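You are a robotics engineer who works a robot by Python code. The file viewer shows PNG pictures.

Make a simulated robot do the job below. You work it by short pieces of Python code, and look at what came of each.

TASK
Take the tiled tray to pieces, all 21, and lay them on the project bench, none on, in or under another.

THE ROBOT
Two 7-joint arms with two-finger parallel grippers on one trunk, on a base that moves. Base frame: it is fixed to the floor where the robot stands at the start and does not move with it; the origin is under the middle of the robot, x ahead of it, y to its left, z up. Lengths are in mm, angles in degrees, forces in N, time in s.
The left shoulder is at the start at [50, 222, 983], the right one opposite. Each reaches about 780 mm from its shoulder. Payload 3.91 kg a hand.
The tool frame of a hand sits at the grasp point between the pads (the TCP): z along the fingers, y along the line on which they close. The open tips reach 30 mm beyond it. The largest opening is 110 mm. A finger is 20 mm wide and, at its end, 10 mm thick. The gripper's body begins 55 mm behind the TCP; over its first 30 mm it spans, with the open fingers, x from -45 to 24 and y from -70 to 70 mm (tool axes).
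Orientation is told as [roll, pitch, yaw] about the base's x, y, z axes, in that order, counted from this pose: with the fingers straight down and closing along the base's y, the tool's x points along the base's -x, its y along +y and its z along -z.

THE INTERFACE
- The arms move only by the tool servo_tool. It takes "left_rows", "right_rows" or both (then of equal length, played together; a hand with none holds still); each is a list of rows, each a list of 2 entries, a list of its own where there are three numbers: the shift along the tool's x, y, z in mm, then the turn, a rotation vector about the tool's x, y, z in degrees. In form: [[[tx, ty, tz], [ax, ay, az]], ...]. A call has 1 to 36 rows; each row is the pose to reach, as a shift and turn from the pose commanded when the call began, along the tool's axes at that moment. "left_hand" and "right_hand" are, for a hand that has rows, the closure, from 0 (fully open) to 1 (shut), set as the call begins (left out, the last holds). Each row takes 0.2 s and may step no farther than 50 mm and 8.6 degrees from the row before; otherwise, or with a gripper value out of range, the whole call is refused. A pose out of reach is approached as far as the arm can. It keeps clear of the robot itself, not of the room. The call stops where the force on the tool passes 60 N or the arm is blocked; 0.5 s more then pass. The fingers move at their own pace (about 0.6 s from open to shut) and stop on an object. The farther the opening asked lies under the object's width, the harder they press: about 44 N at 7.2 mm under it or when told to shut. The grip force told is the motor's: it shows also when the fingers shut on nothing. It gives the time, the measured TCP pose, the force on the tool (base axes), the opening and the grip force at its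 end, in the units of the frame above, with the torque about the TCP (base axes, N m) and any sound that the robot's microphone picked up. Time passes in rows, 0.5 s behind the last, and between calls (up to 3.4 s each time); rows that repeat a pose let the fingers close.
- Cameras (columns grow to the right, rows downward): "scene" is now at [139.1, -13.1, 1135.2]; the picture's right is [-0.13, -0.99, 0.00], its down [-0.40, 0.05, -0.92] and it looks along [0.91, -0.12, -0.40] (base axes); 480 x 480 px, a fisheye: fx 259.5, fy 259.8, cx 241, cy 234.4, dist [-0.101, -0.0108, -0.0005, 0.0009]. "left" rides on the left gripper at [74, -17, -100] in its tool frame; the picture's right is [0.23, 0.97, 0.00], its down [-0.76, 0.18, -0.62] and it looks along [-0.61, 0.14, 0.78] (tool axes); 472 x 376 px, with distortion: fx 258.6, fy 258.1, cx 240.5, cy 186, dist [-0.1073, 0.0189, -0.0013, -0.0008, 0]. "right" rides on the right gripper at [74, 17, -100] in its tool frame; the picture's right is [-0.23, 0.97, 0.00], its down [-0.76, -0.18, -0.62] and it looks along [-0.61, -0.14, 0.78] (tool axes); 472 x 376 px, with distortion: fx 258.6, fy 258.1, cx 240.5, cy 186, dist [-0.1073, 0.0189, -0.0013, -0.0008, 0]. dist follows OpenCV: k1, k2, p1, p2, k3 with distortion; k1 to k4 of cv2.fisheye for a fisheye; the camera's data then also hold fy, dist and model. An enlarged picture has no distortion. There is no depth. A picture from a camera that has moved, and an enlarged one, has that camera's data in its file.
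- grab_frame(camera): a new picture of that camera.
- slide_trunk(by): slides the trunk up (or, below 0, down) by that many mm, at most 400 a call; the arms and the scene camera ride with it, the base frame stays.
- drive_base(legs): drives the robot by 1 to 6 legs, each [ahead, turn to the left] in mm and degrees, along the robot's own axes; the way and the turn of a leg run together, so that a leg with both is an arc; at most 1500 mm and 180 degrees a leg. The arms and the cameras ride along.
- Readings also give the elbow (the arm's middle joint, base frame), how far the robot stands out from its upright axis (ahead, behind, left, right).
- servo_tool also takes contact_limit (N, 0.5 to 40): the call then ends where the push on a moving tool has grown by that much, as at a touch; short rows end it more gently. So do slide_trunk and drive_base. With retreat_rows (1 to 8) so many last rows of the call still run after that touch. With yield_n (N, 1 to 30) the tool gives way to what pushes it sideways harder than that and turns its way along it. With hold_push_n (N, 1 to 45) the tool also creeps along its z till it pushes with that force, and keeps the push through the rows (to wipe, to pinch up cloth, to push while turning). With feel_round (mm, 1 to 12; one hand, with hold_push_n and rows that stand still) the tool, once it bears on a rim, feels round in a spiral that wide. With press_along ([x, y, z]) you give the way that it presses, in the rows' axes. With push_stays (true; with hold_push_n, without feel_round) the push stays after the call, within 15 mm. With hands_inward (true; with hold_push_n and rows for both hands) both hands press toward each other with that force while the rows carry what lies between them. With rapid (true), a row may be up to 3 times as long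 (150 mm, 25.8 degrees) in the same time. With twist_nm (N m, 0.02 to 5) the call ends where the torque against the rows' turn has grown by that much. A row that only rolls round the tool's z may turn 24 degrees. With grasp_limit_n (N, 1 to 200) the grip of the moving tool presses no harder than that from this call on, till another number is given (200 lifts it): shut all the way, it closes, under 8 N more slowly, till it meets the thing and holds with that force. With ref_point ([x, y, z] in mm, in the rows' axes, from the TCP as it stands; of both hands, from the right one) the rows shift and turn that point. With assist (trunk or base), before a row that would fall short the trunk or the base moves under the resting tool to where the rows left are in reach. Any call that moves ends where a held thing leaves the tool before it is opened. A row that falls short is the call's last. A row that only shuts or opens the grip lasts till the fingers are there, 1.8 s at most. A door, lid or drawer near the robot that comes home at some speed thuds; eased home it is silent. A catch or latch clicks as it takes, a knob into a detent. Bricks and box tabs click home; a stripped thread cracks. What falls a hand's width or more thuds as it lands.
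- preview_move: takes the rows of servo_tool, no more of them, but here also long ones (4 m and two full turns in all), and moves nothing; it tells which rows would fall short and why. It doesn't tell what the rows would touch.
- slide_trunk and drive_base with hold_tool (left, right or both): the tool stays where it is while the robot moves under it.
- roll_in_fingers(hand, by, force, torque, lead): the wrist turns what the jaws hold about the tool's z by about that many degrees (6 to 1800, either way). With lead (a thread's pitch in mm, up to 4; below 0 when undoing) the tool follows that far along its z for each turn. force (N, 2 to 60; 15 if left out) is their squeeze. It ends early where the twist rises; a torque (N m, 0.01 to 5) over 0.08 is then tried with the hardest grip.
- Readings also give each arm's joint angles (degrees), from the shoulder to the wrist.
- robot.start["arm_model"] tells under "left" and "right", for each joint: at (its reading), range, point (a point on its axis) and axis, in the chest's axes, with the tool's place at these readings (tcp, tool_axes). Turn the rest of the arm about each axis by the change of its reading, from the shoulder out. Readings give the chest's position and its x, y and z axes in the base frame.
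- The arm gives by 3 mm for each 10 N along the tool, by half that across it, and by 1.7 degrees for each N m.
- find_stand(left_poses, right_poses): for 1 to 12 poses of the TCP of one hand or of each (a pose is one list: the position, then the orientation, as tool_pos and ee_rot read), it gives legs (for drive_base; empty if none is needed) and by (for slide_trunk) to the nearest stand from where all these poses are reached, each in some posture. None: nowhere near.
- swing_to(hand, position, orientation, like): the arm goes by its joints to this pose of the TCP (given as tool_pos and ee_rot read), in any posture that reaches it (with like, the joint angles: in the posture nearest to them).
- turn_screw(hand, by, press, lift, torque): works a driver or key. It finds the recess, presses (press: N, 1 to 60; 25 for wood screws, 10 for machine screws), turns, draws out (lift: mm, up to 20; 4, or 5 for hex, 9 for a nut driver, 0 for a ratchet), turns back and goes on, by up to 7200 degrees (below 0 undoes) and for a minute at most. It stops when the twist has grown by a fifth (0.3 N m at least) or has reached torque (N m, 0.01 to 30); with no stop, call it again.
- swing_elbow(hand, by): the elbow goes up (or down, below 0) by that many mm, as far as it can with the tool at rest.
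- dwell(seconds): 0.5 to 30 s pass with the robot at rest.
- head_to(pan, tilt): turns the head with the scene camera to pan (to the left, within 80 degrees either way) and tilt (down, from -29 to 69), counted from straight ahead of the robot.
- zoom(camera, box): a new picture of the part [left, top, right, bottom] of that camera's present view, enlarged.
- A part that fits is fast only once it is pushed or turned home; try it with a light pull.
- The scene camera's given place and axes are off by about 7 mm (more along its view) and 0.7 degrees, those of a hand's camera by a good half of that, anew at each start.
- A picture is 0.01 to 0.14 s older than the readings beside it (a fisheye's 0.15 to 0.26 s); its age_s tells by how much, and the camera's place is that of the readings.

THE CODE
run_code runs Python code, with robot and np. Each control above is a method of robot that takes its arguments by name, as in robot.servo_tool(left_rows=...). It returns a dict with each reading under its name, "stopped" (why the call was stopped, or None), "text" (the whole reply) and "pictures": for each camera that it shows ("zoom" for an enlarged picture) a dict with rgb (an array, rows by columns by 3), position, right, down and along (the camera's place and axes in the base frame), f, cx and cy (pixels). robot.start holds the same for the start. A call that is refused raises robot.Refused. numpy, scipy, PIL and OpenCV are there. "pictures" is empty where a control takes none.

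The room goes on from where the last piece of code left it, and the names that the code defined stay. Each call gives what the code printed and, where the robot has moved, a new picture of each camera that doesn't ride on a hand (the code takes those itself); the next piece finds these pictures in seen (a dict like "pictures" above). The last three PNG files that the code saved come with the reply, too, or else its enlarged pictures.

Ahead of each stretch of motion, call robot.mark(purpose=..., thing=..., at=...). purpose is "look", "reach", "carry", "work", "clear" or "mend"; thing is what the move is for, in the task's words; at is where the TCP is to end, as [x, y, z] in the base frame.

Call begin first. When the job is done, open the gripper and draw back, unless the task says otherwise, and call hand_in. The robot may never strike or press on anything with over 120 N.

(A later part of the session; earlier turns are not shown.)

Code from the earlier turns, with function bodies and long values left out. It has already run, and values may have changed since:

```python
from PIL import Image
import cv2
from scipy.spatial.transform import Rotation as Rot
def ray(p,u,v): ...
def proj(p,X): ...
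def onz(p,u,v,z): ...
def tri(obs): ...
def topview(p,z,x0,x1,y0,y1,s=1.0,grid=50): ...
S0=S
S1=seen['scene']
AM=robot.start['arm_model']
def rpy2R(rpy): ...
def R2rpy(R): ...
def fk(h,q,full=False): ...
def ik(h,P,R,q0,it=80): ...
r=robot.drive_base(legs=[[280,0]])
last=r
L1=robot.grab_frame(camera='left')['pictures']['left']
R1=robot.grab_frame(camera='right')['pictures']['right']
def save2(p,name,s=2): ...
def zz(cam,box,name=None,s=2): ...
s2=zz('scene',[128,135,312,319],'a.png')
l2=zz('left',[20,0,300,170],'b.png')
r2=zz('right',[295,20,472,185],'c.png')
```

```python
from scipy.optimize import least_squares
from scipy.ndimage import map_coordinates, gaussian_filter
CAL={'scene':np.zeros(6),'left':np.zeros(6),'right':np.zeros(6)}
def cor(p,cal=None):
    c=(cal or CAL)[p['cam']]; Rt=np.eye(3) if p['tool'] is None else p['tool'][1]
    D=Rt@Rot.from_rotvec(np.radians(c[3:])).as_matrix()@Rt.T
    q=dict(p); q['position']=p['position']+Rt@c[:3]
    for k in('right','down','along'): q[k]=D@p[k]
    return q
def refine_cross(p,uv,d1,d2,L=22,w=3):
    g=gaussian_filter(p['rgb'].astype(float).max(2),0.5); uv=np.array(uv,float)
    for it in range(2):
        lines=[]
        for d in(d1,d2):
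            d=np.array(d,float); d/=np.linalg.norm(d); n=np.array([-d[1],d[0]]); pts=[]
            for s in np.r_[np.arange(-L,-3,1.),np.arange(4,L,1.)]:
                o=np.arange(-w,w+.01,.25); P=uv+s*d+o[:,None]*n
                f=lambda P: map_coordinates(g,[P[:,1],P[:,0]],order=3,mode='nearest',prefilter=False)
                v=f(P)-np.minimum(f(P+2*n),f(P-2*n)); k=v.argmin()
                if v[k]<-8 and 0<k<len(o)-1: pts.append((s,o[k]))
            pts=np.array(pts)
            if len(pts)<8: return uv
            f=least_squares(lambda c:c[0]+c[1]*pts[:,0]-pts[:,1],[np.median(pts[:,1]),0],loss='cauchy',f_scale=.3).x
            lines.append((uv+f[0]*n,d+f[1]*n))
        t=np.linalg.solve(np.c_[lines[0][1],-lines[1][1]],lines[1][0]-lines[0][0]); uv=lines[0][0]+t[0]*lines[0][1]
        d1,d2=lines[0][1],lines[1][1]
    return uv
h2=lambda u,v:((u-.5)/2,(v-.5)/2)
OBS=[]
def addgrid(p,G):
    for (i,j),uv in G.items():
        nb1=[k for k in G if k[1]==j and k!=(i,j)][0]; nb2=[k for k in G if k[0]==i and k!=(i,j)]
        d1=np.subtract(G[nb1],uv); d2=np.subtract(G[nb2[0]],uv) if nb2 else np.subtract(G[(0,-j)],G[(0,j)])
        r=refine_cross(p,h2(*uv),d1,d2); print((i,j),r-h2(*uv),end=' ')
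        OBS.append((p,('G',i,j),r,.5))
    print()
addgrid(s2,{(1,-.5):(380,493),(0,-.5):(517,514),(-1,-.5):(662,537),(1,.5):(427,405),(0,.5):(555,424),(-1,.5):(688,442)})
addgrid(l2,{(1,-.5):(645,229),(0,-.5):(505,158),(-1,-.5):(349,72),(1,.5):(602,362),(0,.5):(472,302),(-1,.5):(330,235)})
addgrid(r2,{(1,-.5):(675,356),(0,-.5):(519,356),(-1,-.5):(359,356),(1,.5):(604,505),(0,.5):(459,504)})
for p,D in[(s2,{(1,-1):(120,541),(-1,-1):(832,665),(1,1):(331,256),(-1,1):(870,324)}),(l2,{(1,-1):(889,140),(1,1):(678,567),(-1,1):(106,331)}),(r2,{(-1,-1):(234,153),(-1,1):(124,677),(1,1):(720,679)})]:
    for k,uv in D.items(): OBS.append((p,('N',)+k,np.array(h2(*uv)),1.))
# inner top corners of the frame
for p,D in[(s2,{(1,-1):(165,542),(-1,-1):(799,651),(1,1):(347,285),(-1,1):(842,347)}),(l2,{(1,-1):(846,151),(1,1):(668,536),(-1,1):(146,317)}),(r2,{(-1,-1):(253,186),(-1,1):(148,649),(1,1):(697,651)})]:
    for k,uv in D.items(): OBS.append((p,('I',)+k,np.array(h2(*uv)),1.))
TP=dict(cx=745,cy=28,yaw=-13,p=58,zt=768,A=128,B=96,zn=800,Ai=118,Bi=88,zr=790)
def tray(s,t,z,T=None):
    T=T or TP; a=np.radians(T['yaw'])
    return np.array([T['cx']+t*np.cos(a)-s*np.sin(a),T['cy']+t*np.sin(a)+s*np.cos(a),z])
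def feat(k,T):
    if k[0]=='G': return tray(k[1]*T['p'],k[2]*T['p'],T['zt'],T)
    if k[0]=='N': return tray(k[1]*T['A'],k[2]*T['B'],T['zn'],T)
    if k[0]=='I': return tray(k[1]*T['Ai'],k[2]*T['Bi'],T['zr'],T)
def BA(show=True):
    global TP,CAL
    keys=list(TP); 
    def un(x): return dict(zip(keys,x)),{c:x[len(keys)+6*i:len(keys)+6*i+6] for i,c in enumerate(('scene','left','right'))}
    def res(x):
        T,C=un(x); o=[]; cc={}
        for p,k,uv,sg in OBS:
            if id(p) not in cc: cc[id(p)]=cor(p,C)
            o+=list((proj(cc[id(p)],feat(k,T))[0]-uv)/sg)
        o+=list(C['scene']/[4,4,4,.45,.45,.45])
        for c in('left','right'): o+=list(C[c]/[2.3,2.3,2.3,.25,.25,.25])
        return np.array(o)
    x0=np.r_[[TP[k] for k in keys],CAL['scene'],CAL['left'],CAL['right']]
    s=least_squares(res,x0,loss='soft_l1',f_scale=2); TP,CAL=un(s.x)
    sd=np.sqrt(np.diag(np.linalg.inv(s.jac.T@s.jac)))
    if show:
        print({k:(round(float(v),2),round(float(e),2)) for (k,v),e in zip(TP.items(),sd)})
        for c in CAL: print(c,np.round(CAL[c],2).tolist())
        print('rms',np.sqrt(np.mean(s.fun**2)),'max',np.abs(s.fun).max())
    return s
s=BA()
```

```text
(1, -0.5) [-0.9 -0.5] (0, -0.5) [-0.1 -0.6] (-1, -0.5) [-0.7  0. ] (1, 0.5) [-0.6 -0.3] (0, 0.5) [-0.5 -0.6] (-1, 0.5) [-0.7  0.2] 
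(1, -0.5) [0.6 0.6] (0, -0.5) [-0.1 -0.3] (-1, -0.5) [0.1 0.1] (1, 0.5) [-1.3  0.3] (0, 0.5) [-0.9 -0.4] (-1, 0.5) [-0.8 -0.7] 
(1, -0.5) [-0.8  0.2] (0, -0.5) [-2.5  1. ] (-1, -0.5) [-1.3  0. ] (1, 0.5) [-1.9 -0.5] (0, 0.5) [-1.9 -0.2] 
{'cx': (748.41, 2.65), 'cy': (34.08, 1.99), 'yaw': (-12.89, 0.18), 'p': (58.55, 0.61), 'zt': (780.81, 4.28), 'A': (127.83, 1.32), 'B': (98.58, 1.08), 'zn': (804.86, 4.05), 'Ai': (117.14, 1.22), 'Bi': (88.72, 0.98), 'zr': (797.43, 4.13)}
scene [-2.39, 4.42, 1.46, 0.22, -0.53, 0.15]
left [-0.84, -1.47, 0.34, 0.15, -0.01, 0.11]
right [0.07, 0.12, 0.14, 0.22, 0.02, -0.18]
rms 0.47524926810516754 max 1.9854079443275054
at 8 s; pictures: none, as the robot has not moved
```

```python
def grab(cam):
    p=robot.grab_frame(camera=cam)['pictures'][cam]; p['cam']=cam
    p['tool']=None if cam=='scene' else (np.array(last[cam+'_tool_pos']),rpy2R(last[cam+'_ee_rot'])); return p
S2=grab('scene')
for p in(S0,S1): p['cam']='scene'; p['tool']=None
R1['cam']='right'; R1['tool']=r2['tool']; L1['cam']='left'; L1['tool']=l2['tool']
def totray(P):
    a=np.radians(TP['yaw']); d=np.array(P)-[TP['cx'],TP['cy'],0]
    return np.array([-d[0]*np.sin(a)+d[1]*np.cos(a),d[0]*np.cos(a)+d[1]*np.sin(a),d[2]])
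print('board top L',tri([(cor(S1),326,77),(cor(S2),363,96)]))
print('board bot L',tri([(cor(S1),335,170),(cor(S2),371,235),(cor(R1),217,128)]))
C=lambda p,u,v:(cor(p),)+h2(u,v)
for nm,o in [('R post near',[C(s2,844,553),C(r2,190,340)]),('R post far',[C(l2,116,182),C(r2,147,548)]),('L post near',[C(s2,198,450),C(l2,809,295),C(r2,918,342)]),('L post far',[C(s2,283,336),C(l2,729,477),C(r2,789,551)]),
  ('L bend far',[C(s2,268,297),C(l2,733,477),C(r2,830,570)]),('NR bottom',[C(s2,842,771),C(r2,175,99)]),('NR top',[C(s2,857,709),C(r2,204,114)])]:
    X,e=tri(o); print(nm,totray(X),np.array(e))
zb=761
for nm,u,v in[('front-left',33,302),('front',150,326),('front',240,329),('front',400,305),('left',103,165),('board foot',337,184),('brush',434,254),('brush',436,264)]:
    print(nm,onz(cor(S2),u,v,zb))
Image.fromarray(topview(cor(S2),zb,500,1150,-600,500,1,50)).save('a.png')
```

```text
board top L (array([ 883.2, -249.8, 1018.4]), [1.709379748258876, 1.709379748259216])
board bot L (array([ 727.8, -261.3,  763.3]), [3.5338739817178655, 2.9792895545738394, 0.6019761672711755])
R post near [-127.9  -41.   799.6] [0.3 0.3]
R post far [-127.1   40.3  797.8] [0.1 0.1]
L post near [127.8 -40.1 799. ] [0.5 0.2 0.3]
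L post far [131.7  45.1 795.6] [1.  2.3 2.4]
L bend far [129.1  37.8 819.7] [1.  1.3 1.1]
NR bottom [-137.7 -108.7  762.6] [0.4 0.4]
NR top [-137.5 -108.5  797.7] [0.4 0.4]
front-left [531.8 444.7 761. ]
front [538.1 142.7 761. ]
front [541.8   7.3 761. ]
front [ 556.4 -273.8  761. ]
left [1066.   468.6  761. ]
board foot [ 918.3 -240.7  761. ]
brush [ 667.8 -444.   761. ]
brush [ 638.  -433.3  761. ]
at 8 s; pictures: a.png
```

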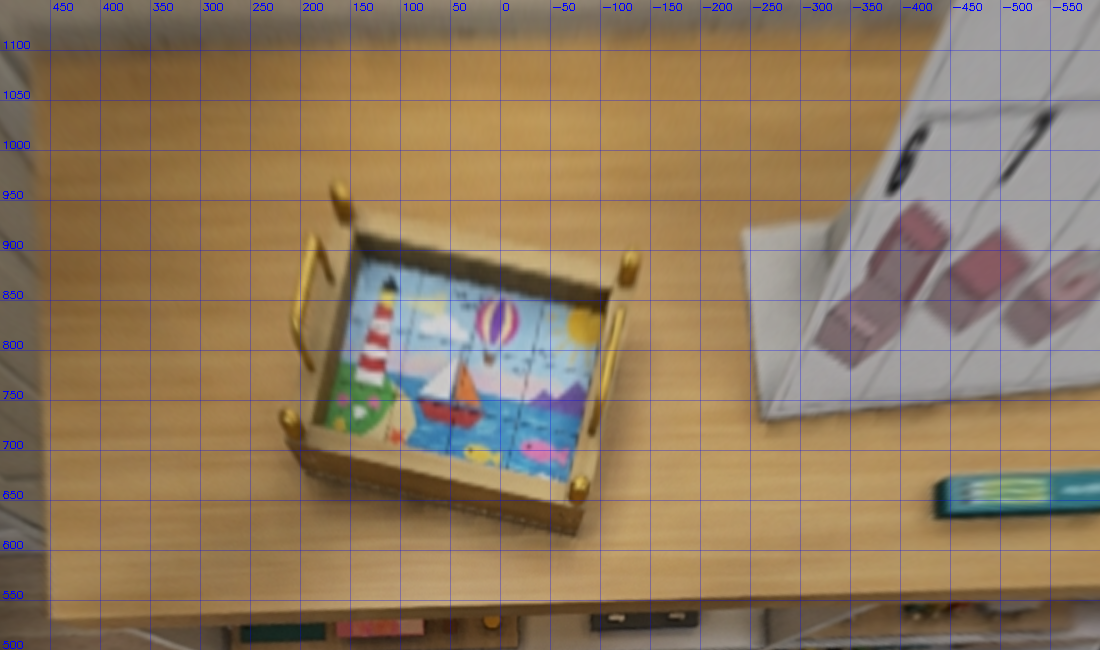

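```python
def pose(h): return np.array(last[h+'_tool_pos']),rpy2R(last[h+'_ee_rot'])
def vec(h): return np.r_[last[h+'_tool_pos'],last[h+'_ee_rot']]
def W(P,yaw,roll=0,pitch=0): return np.r_[np.array(P,float),roll,pitch,yaw]
def dense(v0,wps,blend):
    v0=np.array(v0,float); v0[5]+=360*np.round((wps[0][5]-v0[5])/360)
    P=[v0]+[np.array(w,float) for w in wps]; out=[P[0]]
    ln=lambda d:max(np.linalg.norm(d[:3]),1e-6)
    bl=blend if hasattr(blend,'__len__') else [blend]*len(P)
    for i in range(1,len(P)-1):
        d0,d1=P[i]-P[i-1],P[i+1]-P[i]
        A=P[i]-d0*min(bl[i-1]/ln(d0),.95 if i==1 else .5); B=P[i]+d1*min(bl[i-1]/ln(d1),.95 if i==len(P)-2 else .5)
        out+=list(np.linspace(out[-1],A,30)[1:])
        out+=[(1-t)**2*A+2*t*(1-t)*P[i]+t*t*B for t in np.linspace(0,1,30)[1:]]
    out+=list(np.linspace(out[-1],P[-1],30)[1:]); return np.array(out)
def timing(D,v,w,acc=.3):
    d=np.diff(D,axis=0); c=np.r_[0,np.cumsum(np.maximum(np.linalg.norm(d[:,:3],axis=1)/v,np.linalg.norm(d[:,3:],axis=1)/w)+1e-9)]
    return c
def profile(L,n=None,acc=.3):
    k=1
    while True:
        sp=np.minimum(1,np.minimum(acc*np.arange(1,k+1),acc*np.arange(k,0,-1)))
        if sp.sum()>=L and (n is None or k>=n): return np.cumsum(sp)/sp.sum()
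        k+=1
def torows(h,Q):
    P0,Rr=pose(h)
    return [[(Rr.T@(q[:3]-P0)).round(2).tolist(),np.degrees(Rot.from_matrix(Rr.T@rpy2R(q[3:])).as_rotvec()).round(2).tolist()] for q in Q]
def plan(paths,blend=25,v=42,w=8.0,acc=.3):
    Ds={h:dense(vec(h),wp,blend) for h,wp in paths.items()}; cs={h:timing(D,v,w) for h,D in Ds.items()}
    n=max(len(profile(c[-1],acc=acc)) for c in cs.values()); kw={}
    for h in paths:
        f=profile(cs[h][-1],n,acc)*cs[h][-1]
        Q=np.stack([np.interp(f,cs[h],Ds[h][:,j]) for j in range(6)],1); kw[h+'_rows']=torows(h,Q)
    return kw
def rep(r,hs=('left','right')):
    for h in hs: print(h,np.array(r[h+'_tool_pos']),np.array(r[h+'_ee_rot']),'F',np.array(r[h+'_ft_force']),'T',r[h+'_wrist_torque'],'open',r[h+'_opening'],'grip',r[h+'_grasp_force'],'q',np.round(r[h+'_joint angles']).astype(int).tolist())
    known=('left_','right_','time','trunk travel','robot x','stands out','chest','head pan','stops so far')
    print('t',r['time'],'chest',r['chest position'],[l for l in r['text'].split('\n') if not l.startswith(known)])
def cl(op): return float(np.clip(1-op/110,0,1))
def go(paths,op={},blend=25,v=42,w=8.0,acc=.3,prev=False,**k):
    global last
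    kw=plan(paths,blend,v,w,acc)
    if prev: print(len(list(kw.values())[0]),robot.preview_move(**kw)['text']); return
    for h in op: kw[h+'_hand']=cl(op[h])
    last=robot.servo_tool(**kw,**k); rep(last,list(paths)); return last
def nut(i,j,z): return tray(i*TP['A'],j*TP['B'],z)
YT=TP['yaw']
paths={'left':[W(nut(1,-1,868),YT)],'right':[W(nut(-1,1,950)+[-25,-10,0],YT-75),W(nut(-1,1,868),YT-90)]}
go(paths,prev=True,blend=50)
print(nut(1,-1,868),nut(-1,1,868))
```

```text
16 every row is in reach
[680.8 180.7 868. ] [ 816.  -112.5  868. ]
at 8 s; pictures: scene
```

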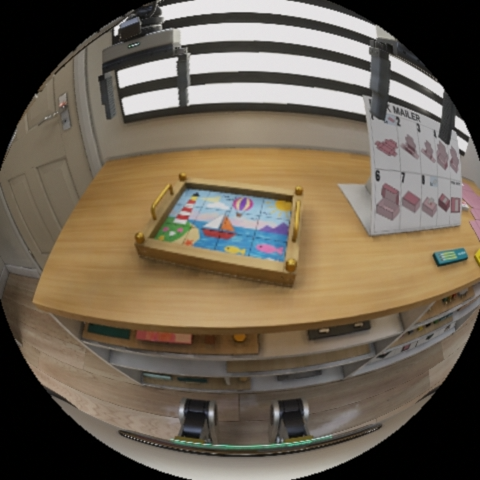

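```python
robot.mark(purpose='reach',thing='cap nuts of the tiled tray (near left, far right)',at=nut(1,-1,830).tolist())
go(paths,op={'left':42,'right':42},blend=50)
L3=grab('left'); R3=grab('right'); save2(L3,'l.png'); save2(R3,'r.png')
```

```text
left [681.7 180.5 867.6] [  0.   -0.2 -12.7] F [ 0.4  0.4 -0.4] T [0.0, 0.01, -0.01] open 42.2 grip 0.0 q [108, 46, -99, 108, -77, 91, -132]
right [ 815.8 -114.2  865.7] [   0.1   -0.2 -102.7] F [-0.1  0.4  0.5] T [-0.01, -0.01, -0.01] open 41.7 grip 0.2 q [112, 16, -117, 64, -62, 82, -37]
t 11.3 chest [263.4, -0.2, 984.5] ["left joints allow a turn about the tool's z of: [40.0, -320.0]", "right joints allow a turn about the tool's z of: [220.0, -140.0]"]
at 11 s; pictures: scene, l.png, r.png
```

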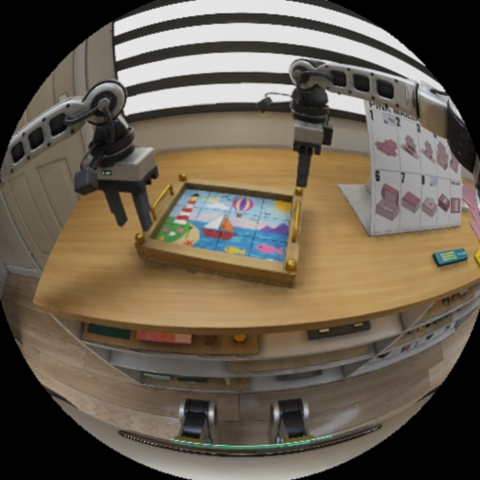

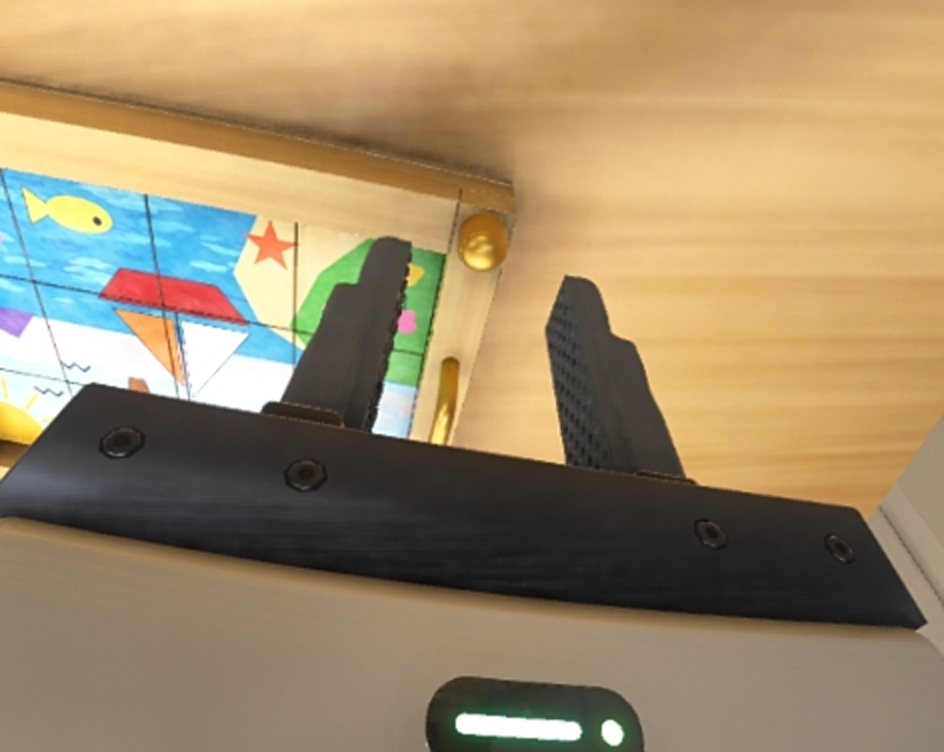

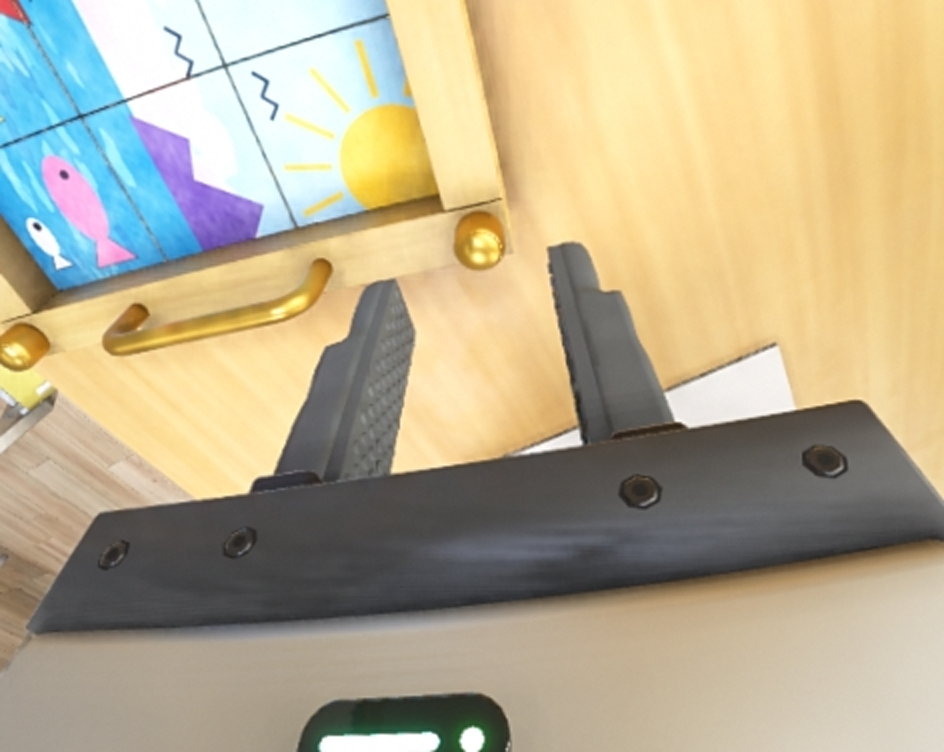

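```python
def autogrid(p,keys,sg=.5,L=14):
    q=cor(p)
    for i,j in keys:
        X=feat(('G',i,j),TP); uv=proj(q,X)[0]
        d1=proj(q,tray(i*TP['p']+5,j*TP['p'],TP['zt']))[0]-uv; d2=proj(q,tray(i*TP['p'],j*TP['p']+5,TP['zt']))[0]-uv
        r=refine_cross(p,uv,d1,d2,L=L,w=4); print((i,j),r*2+.5,r-uv)
        if np.abs(r-uv).max()>0: OBS.append((p,('G',i,j),r,sg))
autogrid(L3,[(1,-.5),(0,-.5),(-1,-.5),(-1,.5)]); autogrid(R3,[(-1,-.5),(-1,.5)])
OBS+=[(L3,('N',1,-1),np.array(h2(484,241)),.8),(R3,('N',-1,1),np.array(h2(479,241)),.8),(R3,('N',-1,-1),np.array(h2(24,347)),1.),(L3,('I',1,-1),np.array(h2(446,253)),.8),(R3,('I',-1,1),np.array(h2(443,211)),.8),(R3,('I',-1,-1),np.array(h2(32,313)),1.)]
s=BA()
def overlay(p,polys,name,s=2):
    im=cv2.resize(p['rgb'],None,fx=s,fy=s,interpolation=cv2.INTER_CUBIC); q=cor(p)
    for P,c in polys:
        uv=proj(q,P)*s+(s-1)/2
        if len(uv)==1: cv2.circle(im,tuple(np.round(uv[0]).astype(int).tolist()),3,c,1)
        else: cv2.polylines(im,[np.round(uv*8).astype(np.int32)],False,c,1,cv2.LINE_AA,3)
    Image.fromarray(im).save(name)
def fingers(h):
    P,Rr=pose(h); o=last[h+'_opening']/2
    return [(np.array([[10,sg*o,0],[10,sg*o,30],[-10,sg*o,30],[-10,sg*o,0]])@Rr.T+P,(255,0,0)) for sg in(1,-1)]
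def ring(c,r,col=(0,255,0)): return (np.array([c+[r*np.cos(a),r*np.sin(a),0] for a in np.linspace(0,2*np.pi,25)]),col)
l3=zz('left',[165,85,325,205]); r3=zz('right',[165,85,325,205])
overlay(l3,fingers('left')+[ring(nut(1,-1,TP['zr']),8.5)],'a.png'); overlay(r3,fingers('right')+[ring(nut(-1,1,TP['zr']),8.5)],'b.png')
s3=zz('scene',[95,175,185,265]); overlay(s3,fingers('left')+[ring(nut(1,-1,TP['zr']),8.5)],'c.png')
```

```text
(1, -0.5) [294.1 330.5] [-0.1  0.5]
(0, -0.5) [162.3 307.9] [0.1 1.3]
(-1, -0.5) [ 33.8 281.4] [0.4 0.1]
(-1, 0.5) [ 66.6 381. ] [-0.1 -0. ]
(-1, -0.5) [ 80.6 116.2] [-1.5 -0.8]
(-1, 0.5) [224.7  65.4] [-1.4 -0.7]
{'cx': (748.39, 0.71), 'cy': (34.42, 0.63), 'yaw': (-12.91, 0.13), 'p': (58.44, 0.14), 'zt': (781.09, 1.6), 'A': (127.75, 0.34), 'B': (98.49, 0.31), 'zn': (804.85, 1.63), 'Ai': (116.95, 0.32), 'Bi': (88.53, 0.3), 'zr': (797.89, 1.64)}
scene [-1.93, 4.81, 1.28, 0.23, -0.53, 0.14]
left [-0.72, -1.34, 0.5, 0.13, -0.05, 0.14]
right [-0.23, 1.03, -0.09, 0.28, 0.04, -0.18]
rms 0.5257705887860149 max 2.1070000844339347
at 11 s; pictures: a.png, b.png, c.png
```

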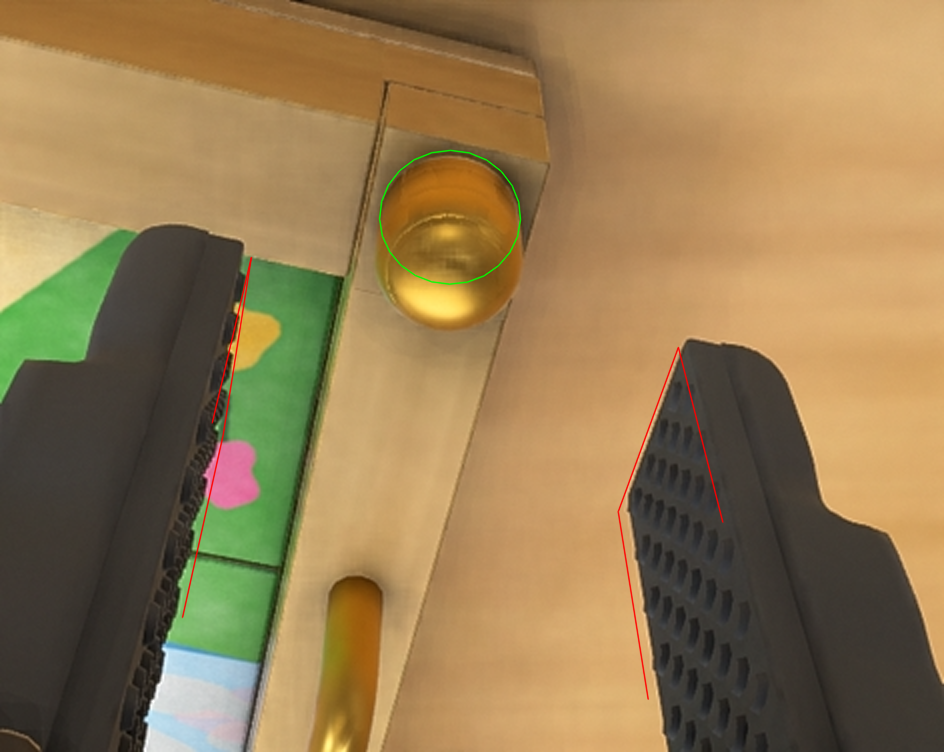

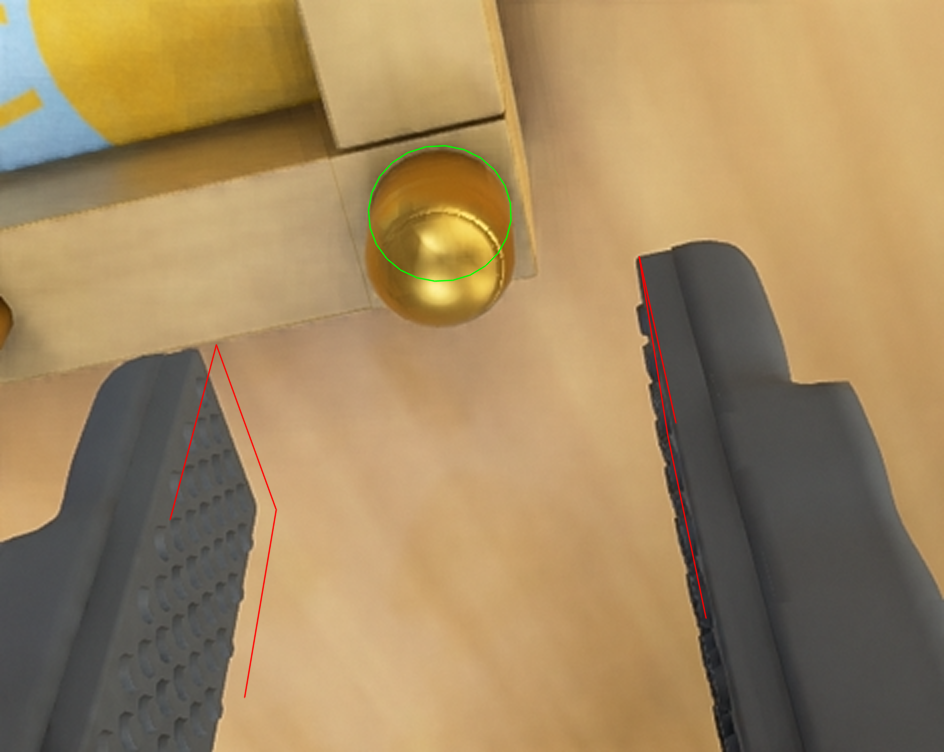

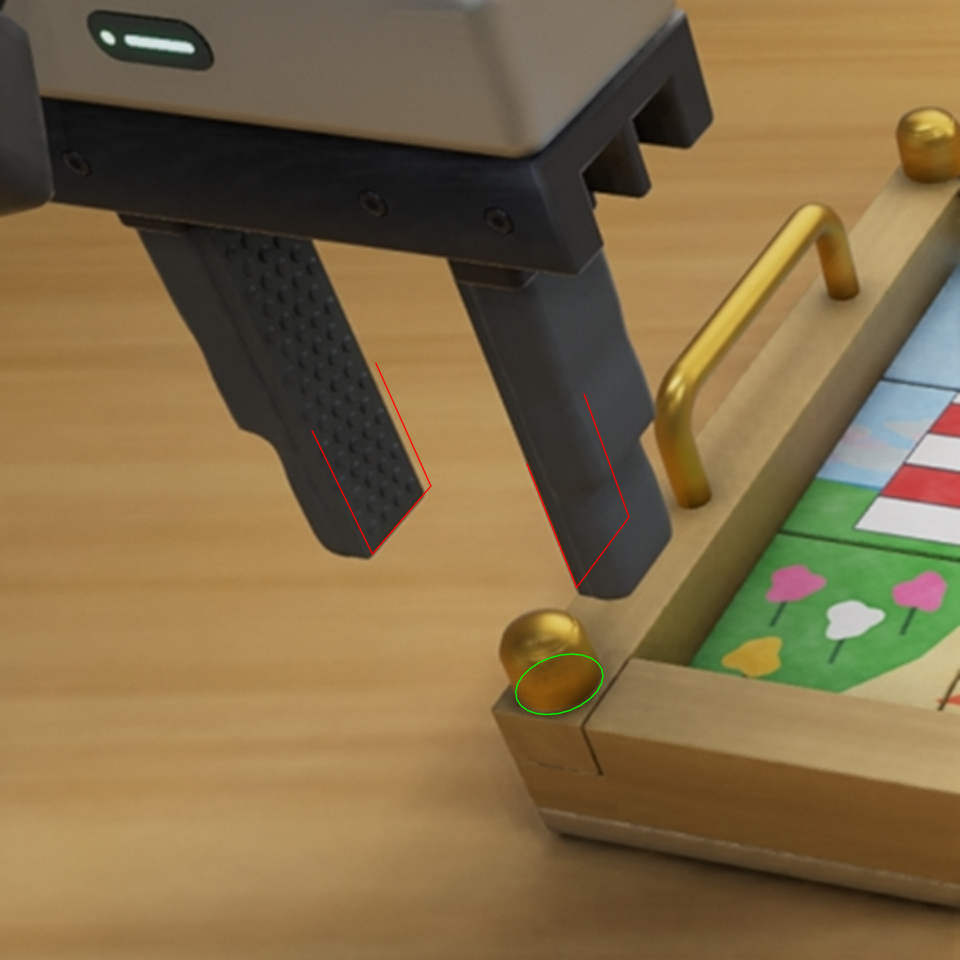

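```python
TP.update(fo=.8,fz=30.,fx=10.)
_feat=feat
def feat(k,T):
    if k[0]=='F':
        _,P,Rr,o,sx,sy=k; return P+Rr@np.array([sx*T['fx'],sy*(o+T['fo']),T['fz']])
    return _feat(k,T)
def FO(p,h,sx,sy,u,v,sg=1.5): OBS.append((p,('F',)+pose(h)+(last[h+'_opening']/2,sx,sy),np.array(h2(u,v)),sg))
FO(l3,'left',1,-1,243,243);FO(l3,'left',1,1,686,339);FO(l3,'left',-1,1,629,508)
FO(r3,'right',1,-1,195,349);FO(r3,'right',-1,-1,256,508);FO(r3,'right',1,1,639,257)
FO(s3,'left',1,1,369,558);FO(s3,'left',-1,1,426,492);FO(s3,'left',1,-1,580,594)
s=BA()
print(nut(1,-1,TP['zr']),nut(-1,1,TP['zr']))
print(totray(onz(cor(l3),*h2(450,155),TP['zr'])),totray(onz(cor(r3),*h2(439,147),TP['zr'])))
```

```text
{'cx': (749.23, 0.27), 'cy': (34.33, 0.24), 'yaw': (-12.91, 0.1), 'p': (58.44, 0.1), 'zt': (781.24, 1.56), 'A': (127.7, 0.24), 'B': (98.61, 0.25), 'zn': (805.12, 1.59), 'Ai': (116.91, 0.24), 'Bi': (88.64, 0.25), 'zr': (798.15, 1.59), 'fo': (1.02, 0.16), 'fz': (30.46, 1.6), 'fx': (9.95, 0.16)}
scene [-1.25, 4.76, 1.75, 0.24, -0.52, 0.12]
left [-1.49, -1.21, 0.43, 0.17, -0.05, 0.12]
right [0.36, 2.6, 0.1, 0.46, -0.16, -0.12]
rms 0.5617023761825314 max 2.098359314745437
[681.6 180.8 798.2] [ 816.8 -112.2  798.2]
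[ 125.9 -106.3  798.2] [-119.7  100.4  798.2]
at 11 s; pictures: none, as the robot has not moved
```

```python
YT=TP['yaw']
go({'left':[W(nut(1,-1,850),YT),W(nut(1,-1,830.5),YT)],'right':[W(nut(-1,1,850),YT-90),W(nut(-1,1,830.5),YT-90)]},op={'left':30,'right':30},blend=8,v=12,contact_limit=5)
def handpic(h,name,extra=[],box=[175,95,315,205]):
    p=zz(h,box); overlay(p,extra,name); return p
l4=handpic('left','a.png',[ring(nut(1,-1,TP['zr']),8.5)]); r4=handpic('right','b.png',[ring(nut(-1,1,TP['zr']),8.5)])
s4=zz('scene',[110,205,170,265],'c.png')
```

```text
left [679.5 181.1 832.1] [  0.1   0.3 -13. ] F [0.1 0.8 0. ] T [0.01, -0.02, -0.01] open 30.2 grip 0.0 q [104, 46, -100, 109, -81, 87, -131]
right [ 817.7 -111.7  831.4] [  -0.1    0.2 -103.2] F [-0.2  0.4 -0.4] T [0.0, 0.01, -0.02] open 29.8 grip 0.1 q [109, 16, -118, 64, -63, 79, -36]
t 13.4 chest [263.5, -0.2, 984.5] ["left joints allow a turn about the tool's z of: [40.0, -310.0]", "right joints allow a turn about the tool's z of: [220.0, -140.0]"]
at 13 s; pictures: scene, a.png, b.png, c.png
```

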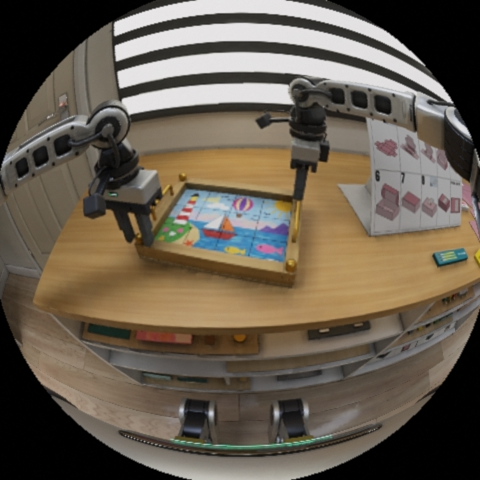

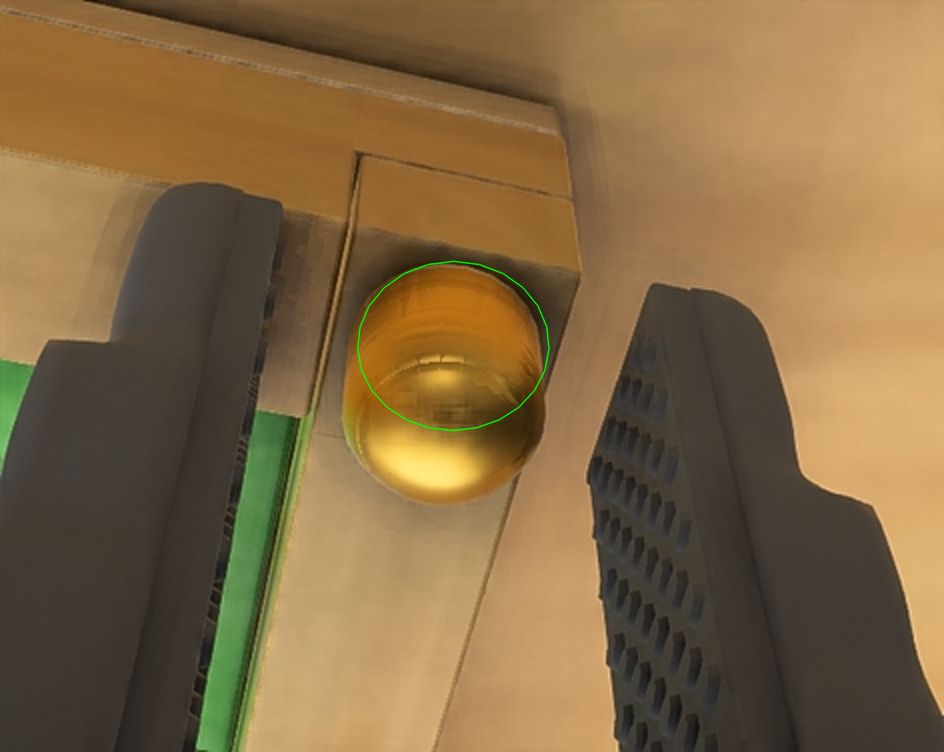

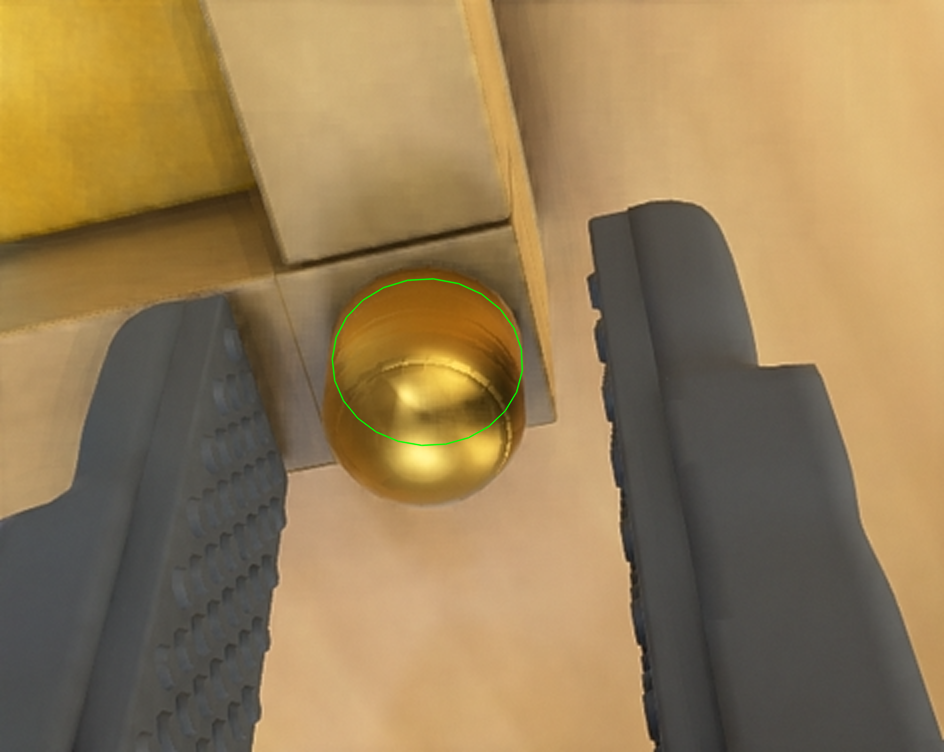

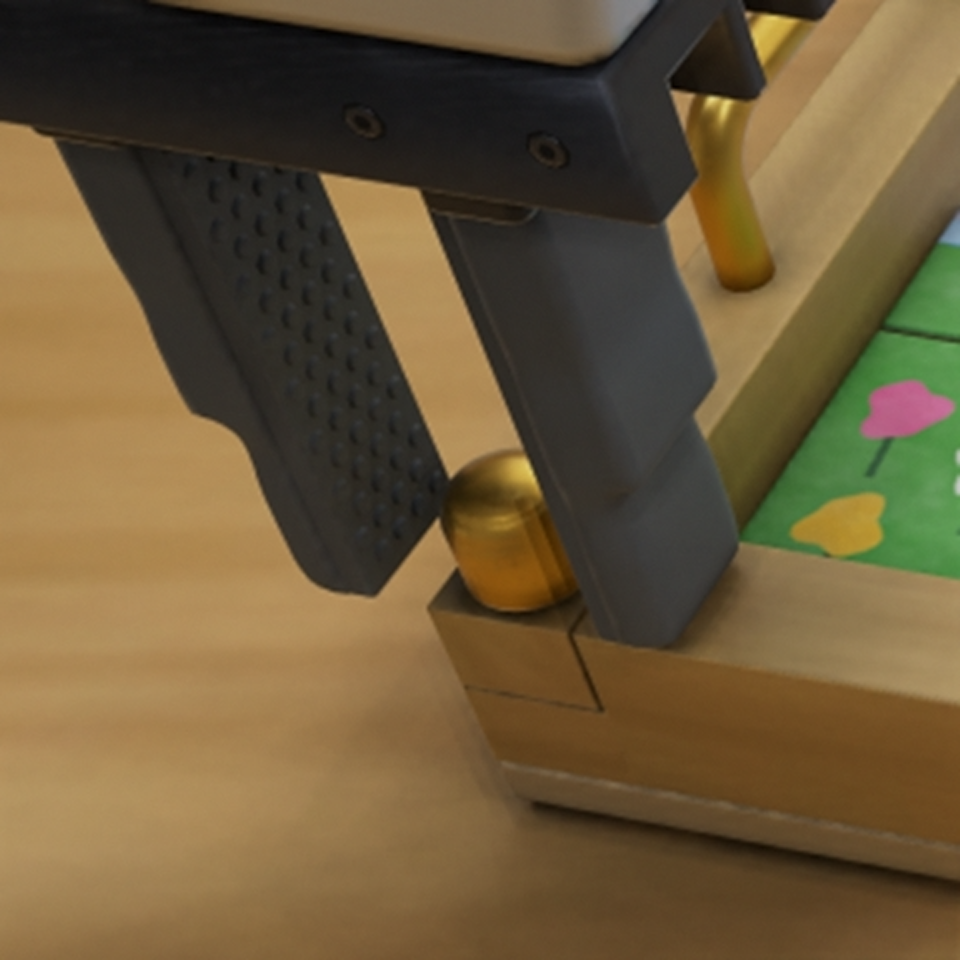

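```python
def nudge(shifts,op={},n=3,**k):
    global last
    kw={}
    for h,d in shifts.items():
        Rr=pose(h)[1]; kw[h+'_rows']=[[(Rr.T@np.array(d,float)*min(1,(i+1)/2)).tolist(),[0,0,0]] for i in range(n)]
    for h in op: kw[h+'_hand']=cl(op[h])
    last=robot.servo_tool(**kw,**k); rep(last,list(shifts)); return last
robot.mark(purpose='work',thing='near left cap nut',at=nut(1,-1,836).tolist())
nudge({'left':[1.8,-0.3,-1.2],'right':[-0.6,0,-0.5]},op={'left':0,'right':0},grasp_limit_n=25)
last=robot.roll_in_fingers(hand='left',by=-1800,force=25,torque=0.5,lead=-1.25); rep(last)
l4=handpic('left','a.png'); s4=zz('scene',[110,205,170,265],'c.png')
```

```text
left [681.8 180.6 831.7] [  0.2   0.4 -13. ] F [-3.4  0.4  3.4] T [0.01, 0.01, 0.0] open 16.0 grip 21.1 q [104, 46, -100, 109, -81, 87, -132]
right [ 817.3 -111.6  831.2] [  -0.1    0.4 -103.2] F [1.1 0.6 0.1] T [0.02, 0.01, 0.04] open 16.2 grip 21.8 q [109, 16, -118, 64, -64, 78, -35]
t 14.5 chest [263.2, -0.2, 984.5] ["left joints allow a turn about the tool's z of: [40.0, -310.0]", "right joints allow a turn about the tool's z of: [220.0, -140.0]"]
left [681.3 180.6 834. ] [  0.1  -0.4 -83.6] F [0.1 0.5 0. ] T [0.01, 0.0, -0.03] open 26.2 grip 0.2 q [82, 46, -73, 109, -91, 102, 159]
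right [ 817.3 -111.6  831.2] [  -0.1    0.4 -103.2] F [0.6 0.9 0. ] T [0.0, 0.0, 0.01] open 16.1 grip 25.5 q [108, 16, -118, 65, -64, 78, -35]
t 80.0 chest [264.0, 0.9, 987.0] ['fingers rolled: -1010.0', 'strokes: 6']
at 80 s; pictures: scene, a.png, c.png
```

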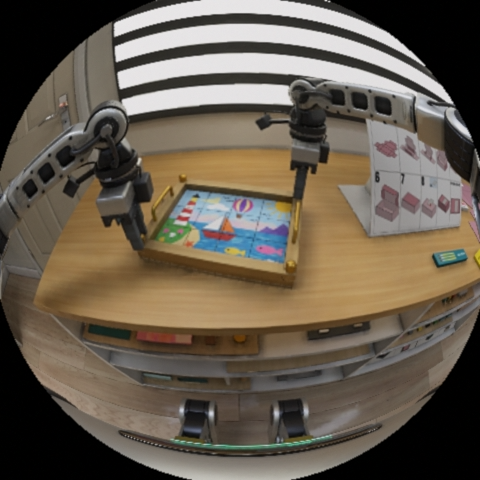

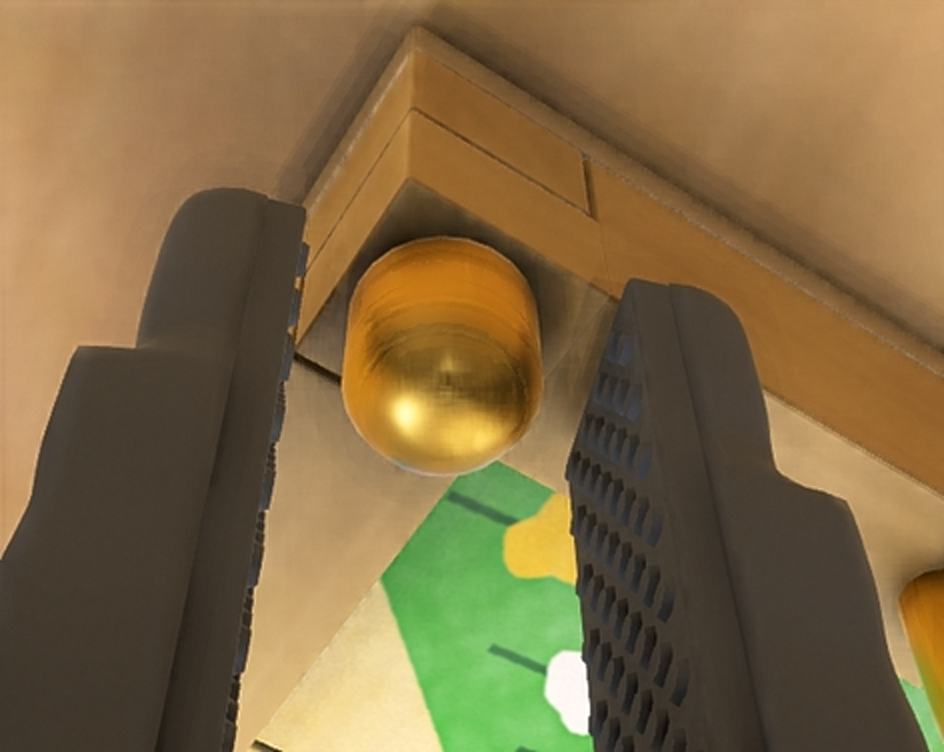

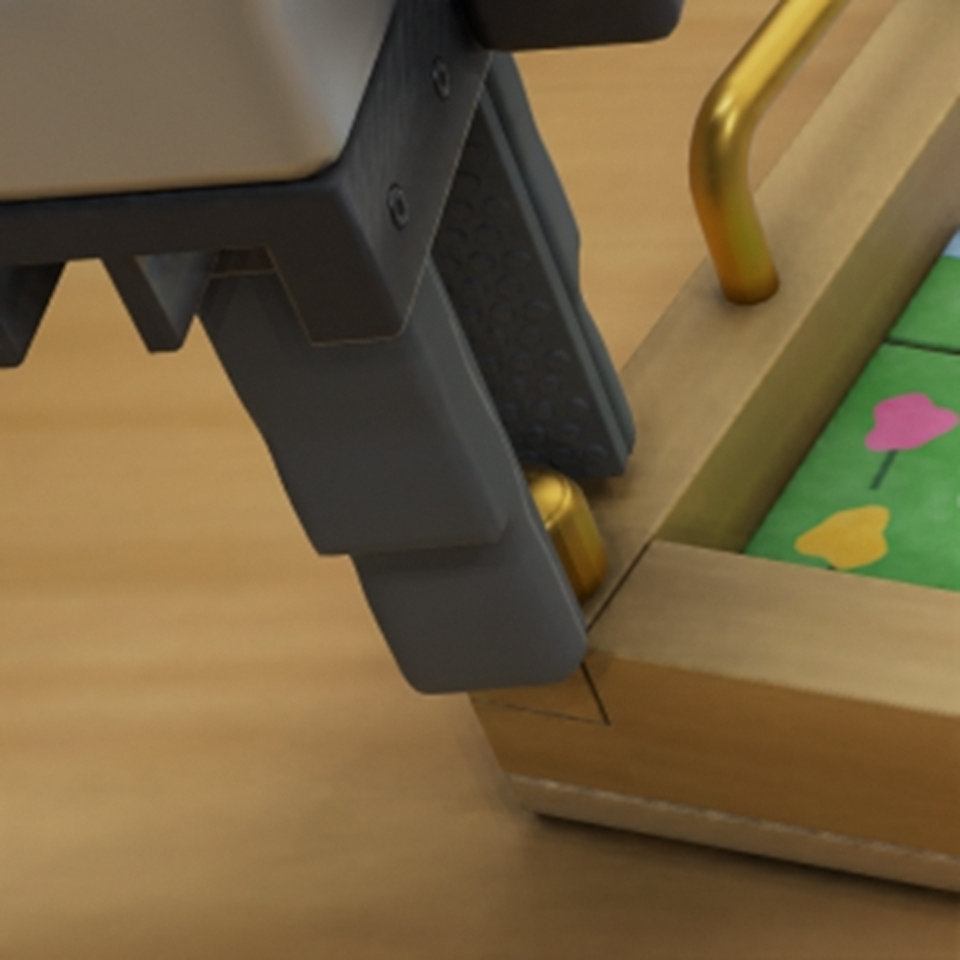

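```python
print(last['text'])
def rimz(p,u,v,axis,r=8.4):
    o,d=ray(cor(p),*h2(u,v)); 
    ts=np.linspace(50,250,4000); P=o+ts[:,None]*d; dist=np.linalg.norm(P[:,:2]-axis[:2],axis=1)
    i=np.argmax(dist<r); return P[i]
print(rimz(l4,445,236,nut(1,-1,0)))
for nm,u,v in [('corner top',412,178)]: print(totray(onz(cor(l4),*h2(u,v),TP['zr'])))
overlay(l4,[ring(nut(1,-1,TP['zr']),8.4),ring(nut(1,-1,TP['zr']+3.5),8.4,(255,0,0))],'a.png')
```

```text
time: 80.0
left_tool_pos: [681.3, 180.6, 834.0]
left_ee_rot: [0.1, -0.4, -83.6]
left_ft_force: [0.1, 0.5, 0.0]
left_mean force: [0.3, -0.07, -0.16]
left_wrist_torque: [0.01, 0.0, -0.03]
left_opening: 26.2
left_grasp_force: 0.2
left_joint angles: [82.4, 45.9, -73.4, 109.2, -91.3, 101.9, 158.8]
left_elbow: [535.2, 424.2, 962.5]
right_tool_pos: [817.3, -111.6, 831.2]
right_ee_rot: [-0.1, 0.4, -103.2]
right_ft_force: [0.6, 0.9, 0.0]
right_mean force: [0.18, 0.3, 0.04]
right_wrist_torque: [0.0, 0.0, 0.01]
right_opening: 16.1
right_grasp_force: 25.5
right_joint angles: [108.5, 16.1, -117.8, 64.7, -63.6, 78.2, -35.3]
right_elbow: [592.0, -289.2, 1067.9]
trunk travel left (down, up): [-224.0, 259.0]
robot x, y, heading: [264.9, 0.9, -0.1]
stands out: [613.0, 293.0, 489.0, 362.0]
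chest position: [264.0, 0.9, 987.0]
chest axes: [[1.0, 0.0, 0.0], [0.0, 1.0, 0.0], [0.0, 0.0, 1.0]]
head pan, tilt: [-0.1, 45.0]
stops so far: 1
fingers rolled: -1010.0
strokes: 6
[677.7 188.2 797.9]
[ 137.1 -109.4  798.2]
at 80 s; pictures: a.png
```

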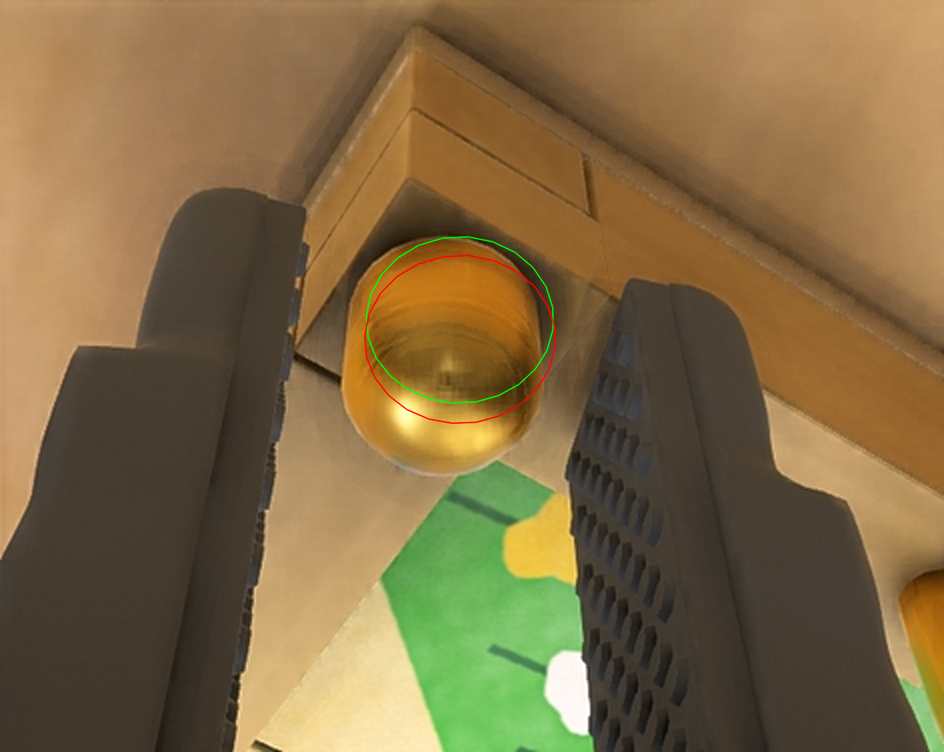

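```python
l5=zz('left',[205,105,285,170],'a.png')
s5=zz('scene',[128,225,158,255],'b.png')
s6=zz('scene',[276,251,306,281],'c.png')
```

```text
at 80 s; pictures: a.png, b.png, c.png
```

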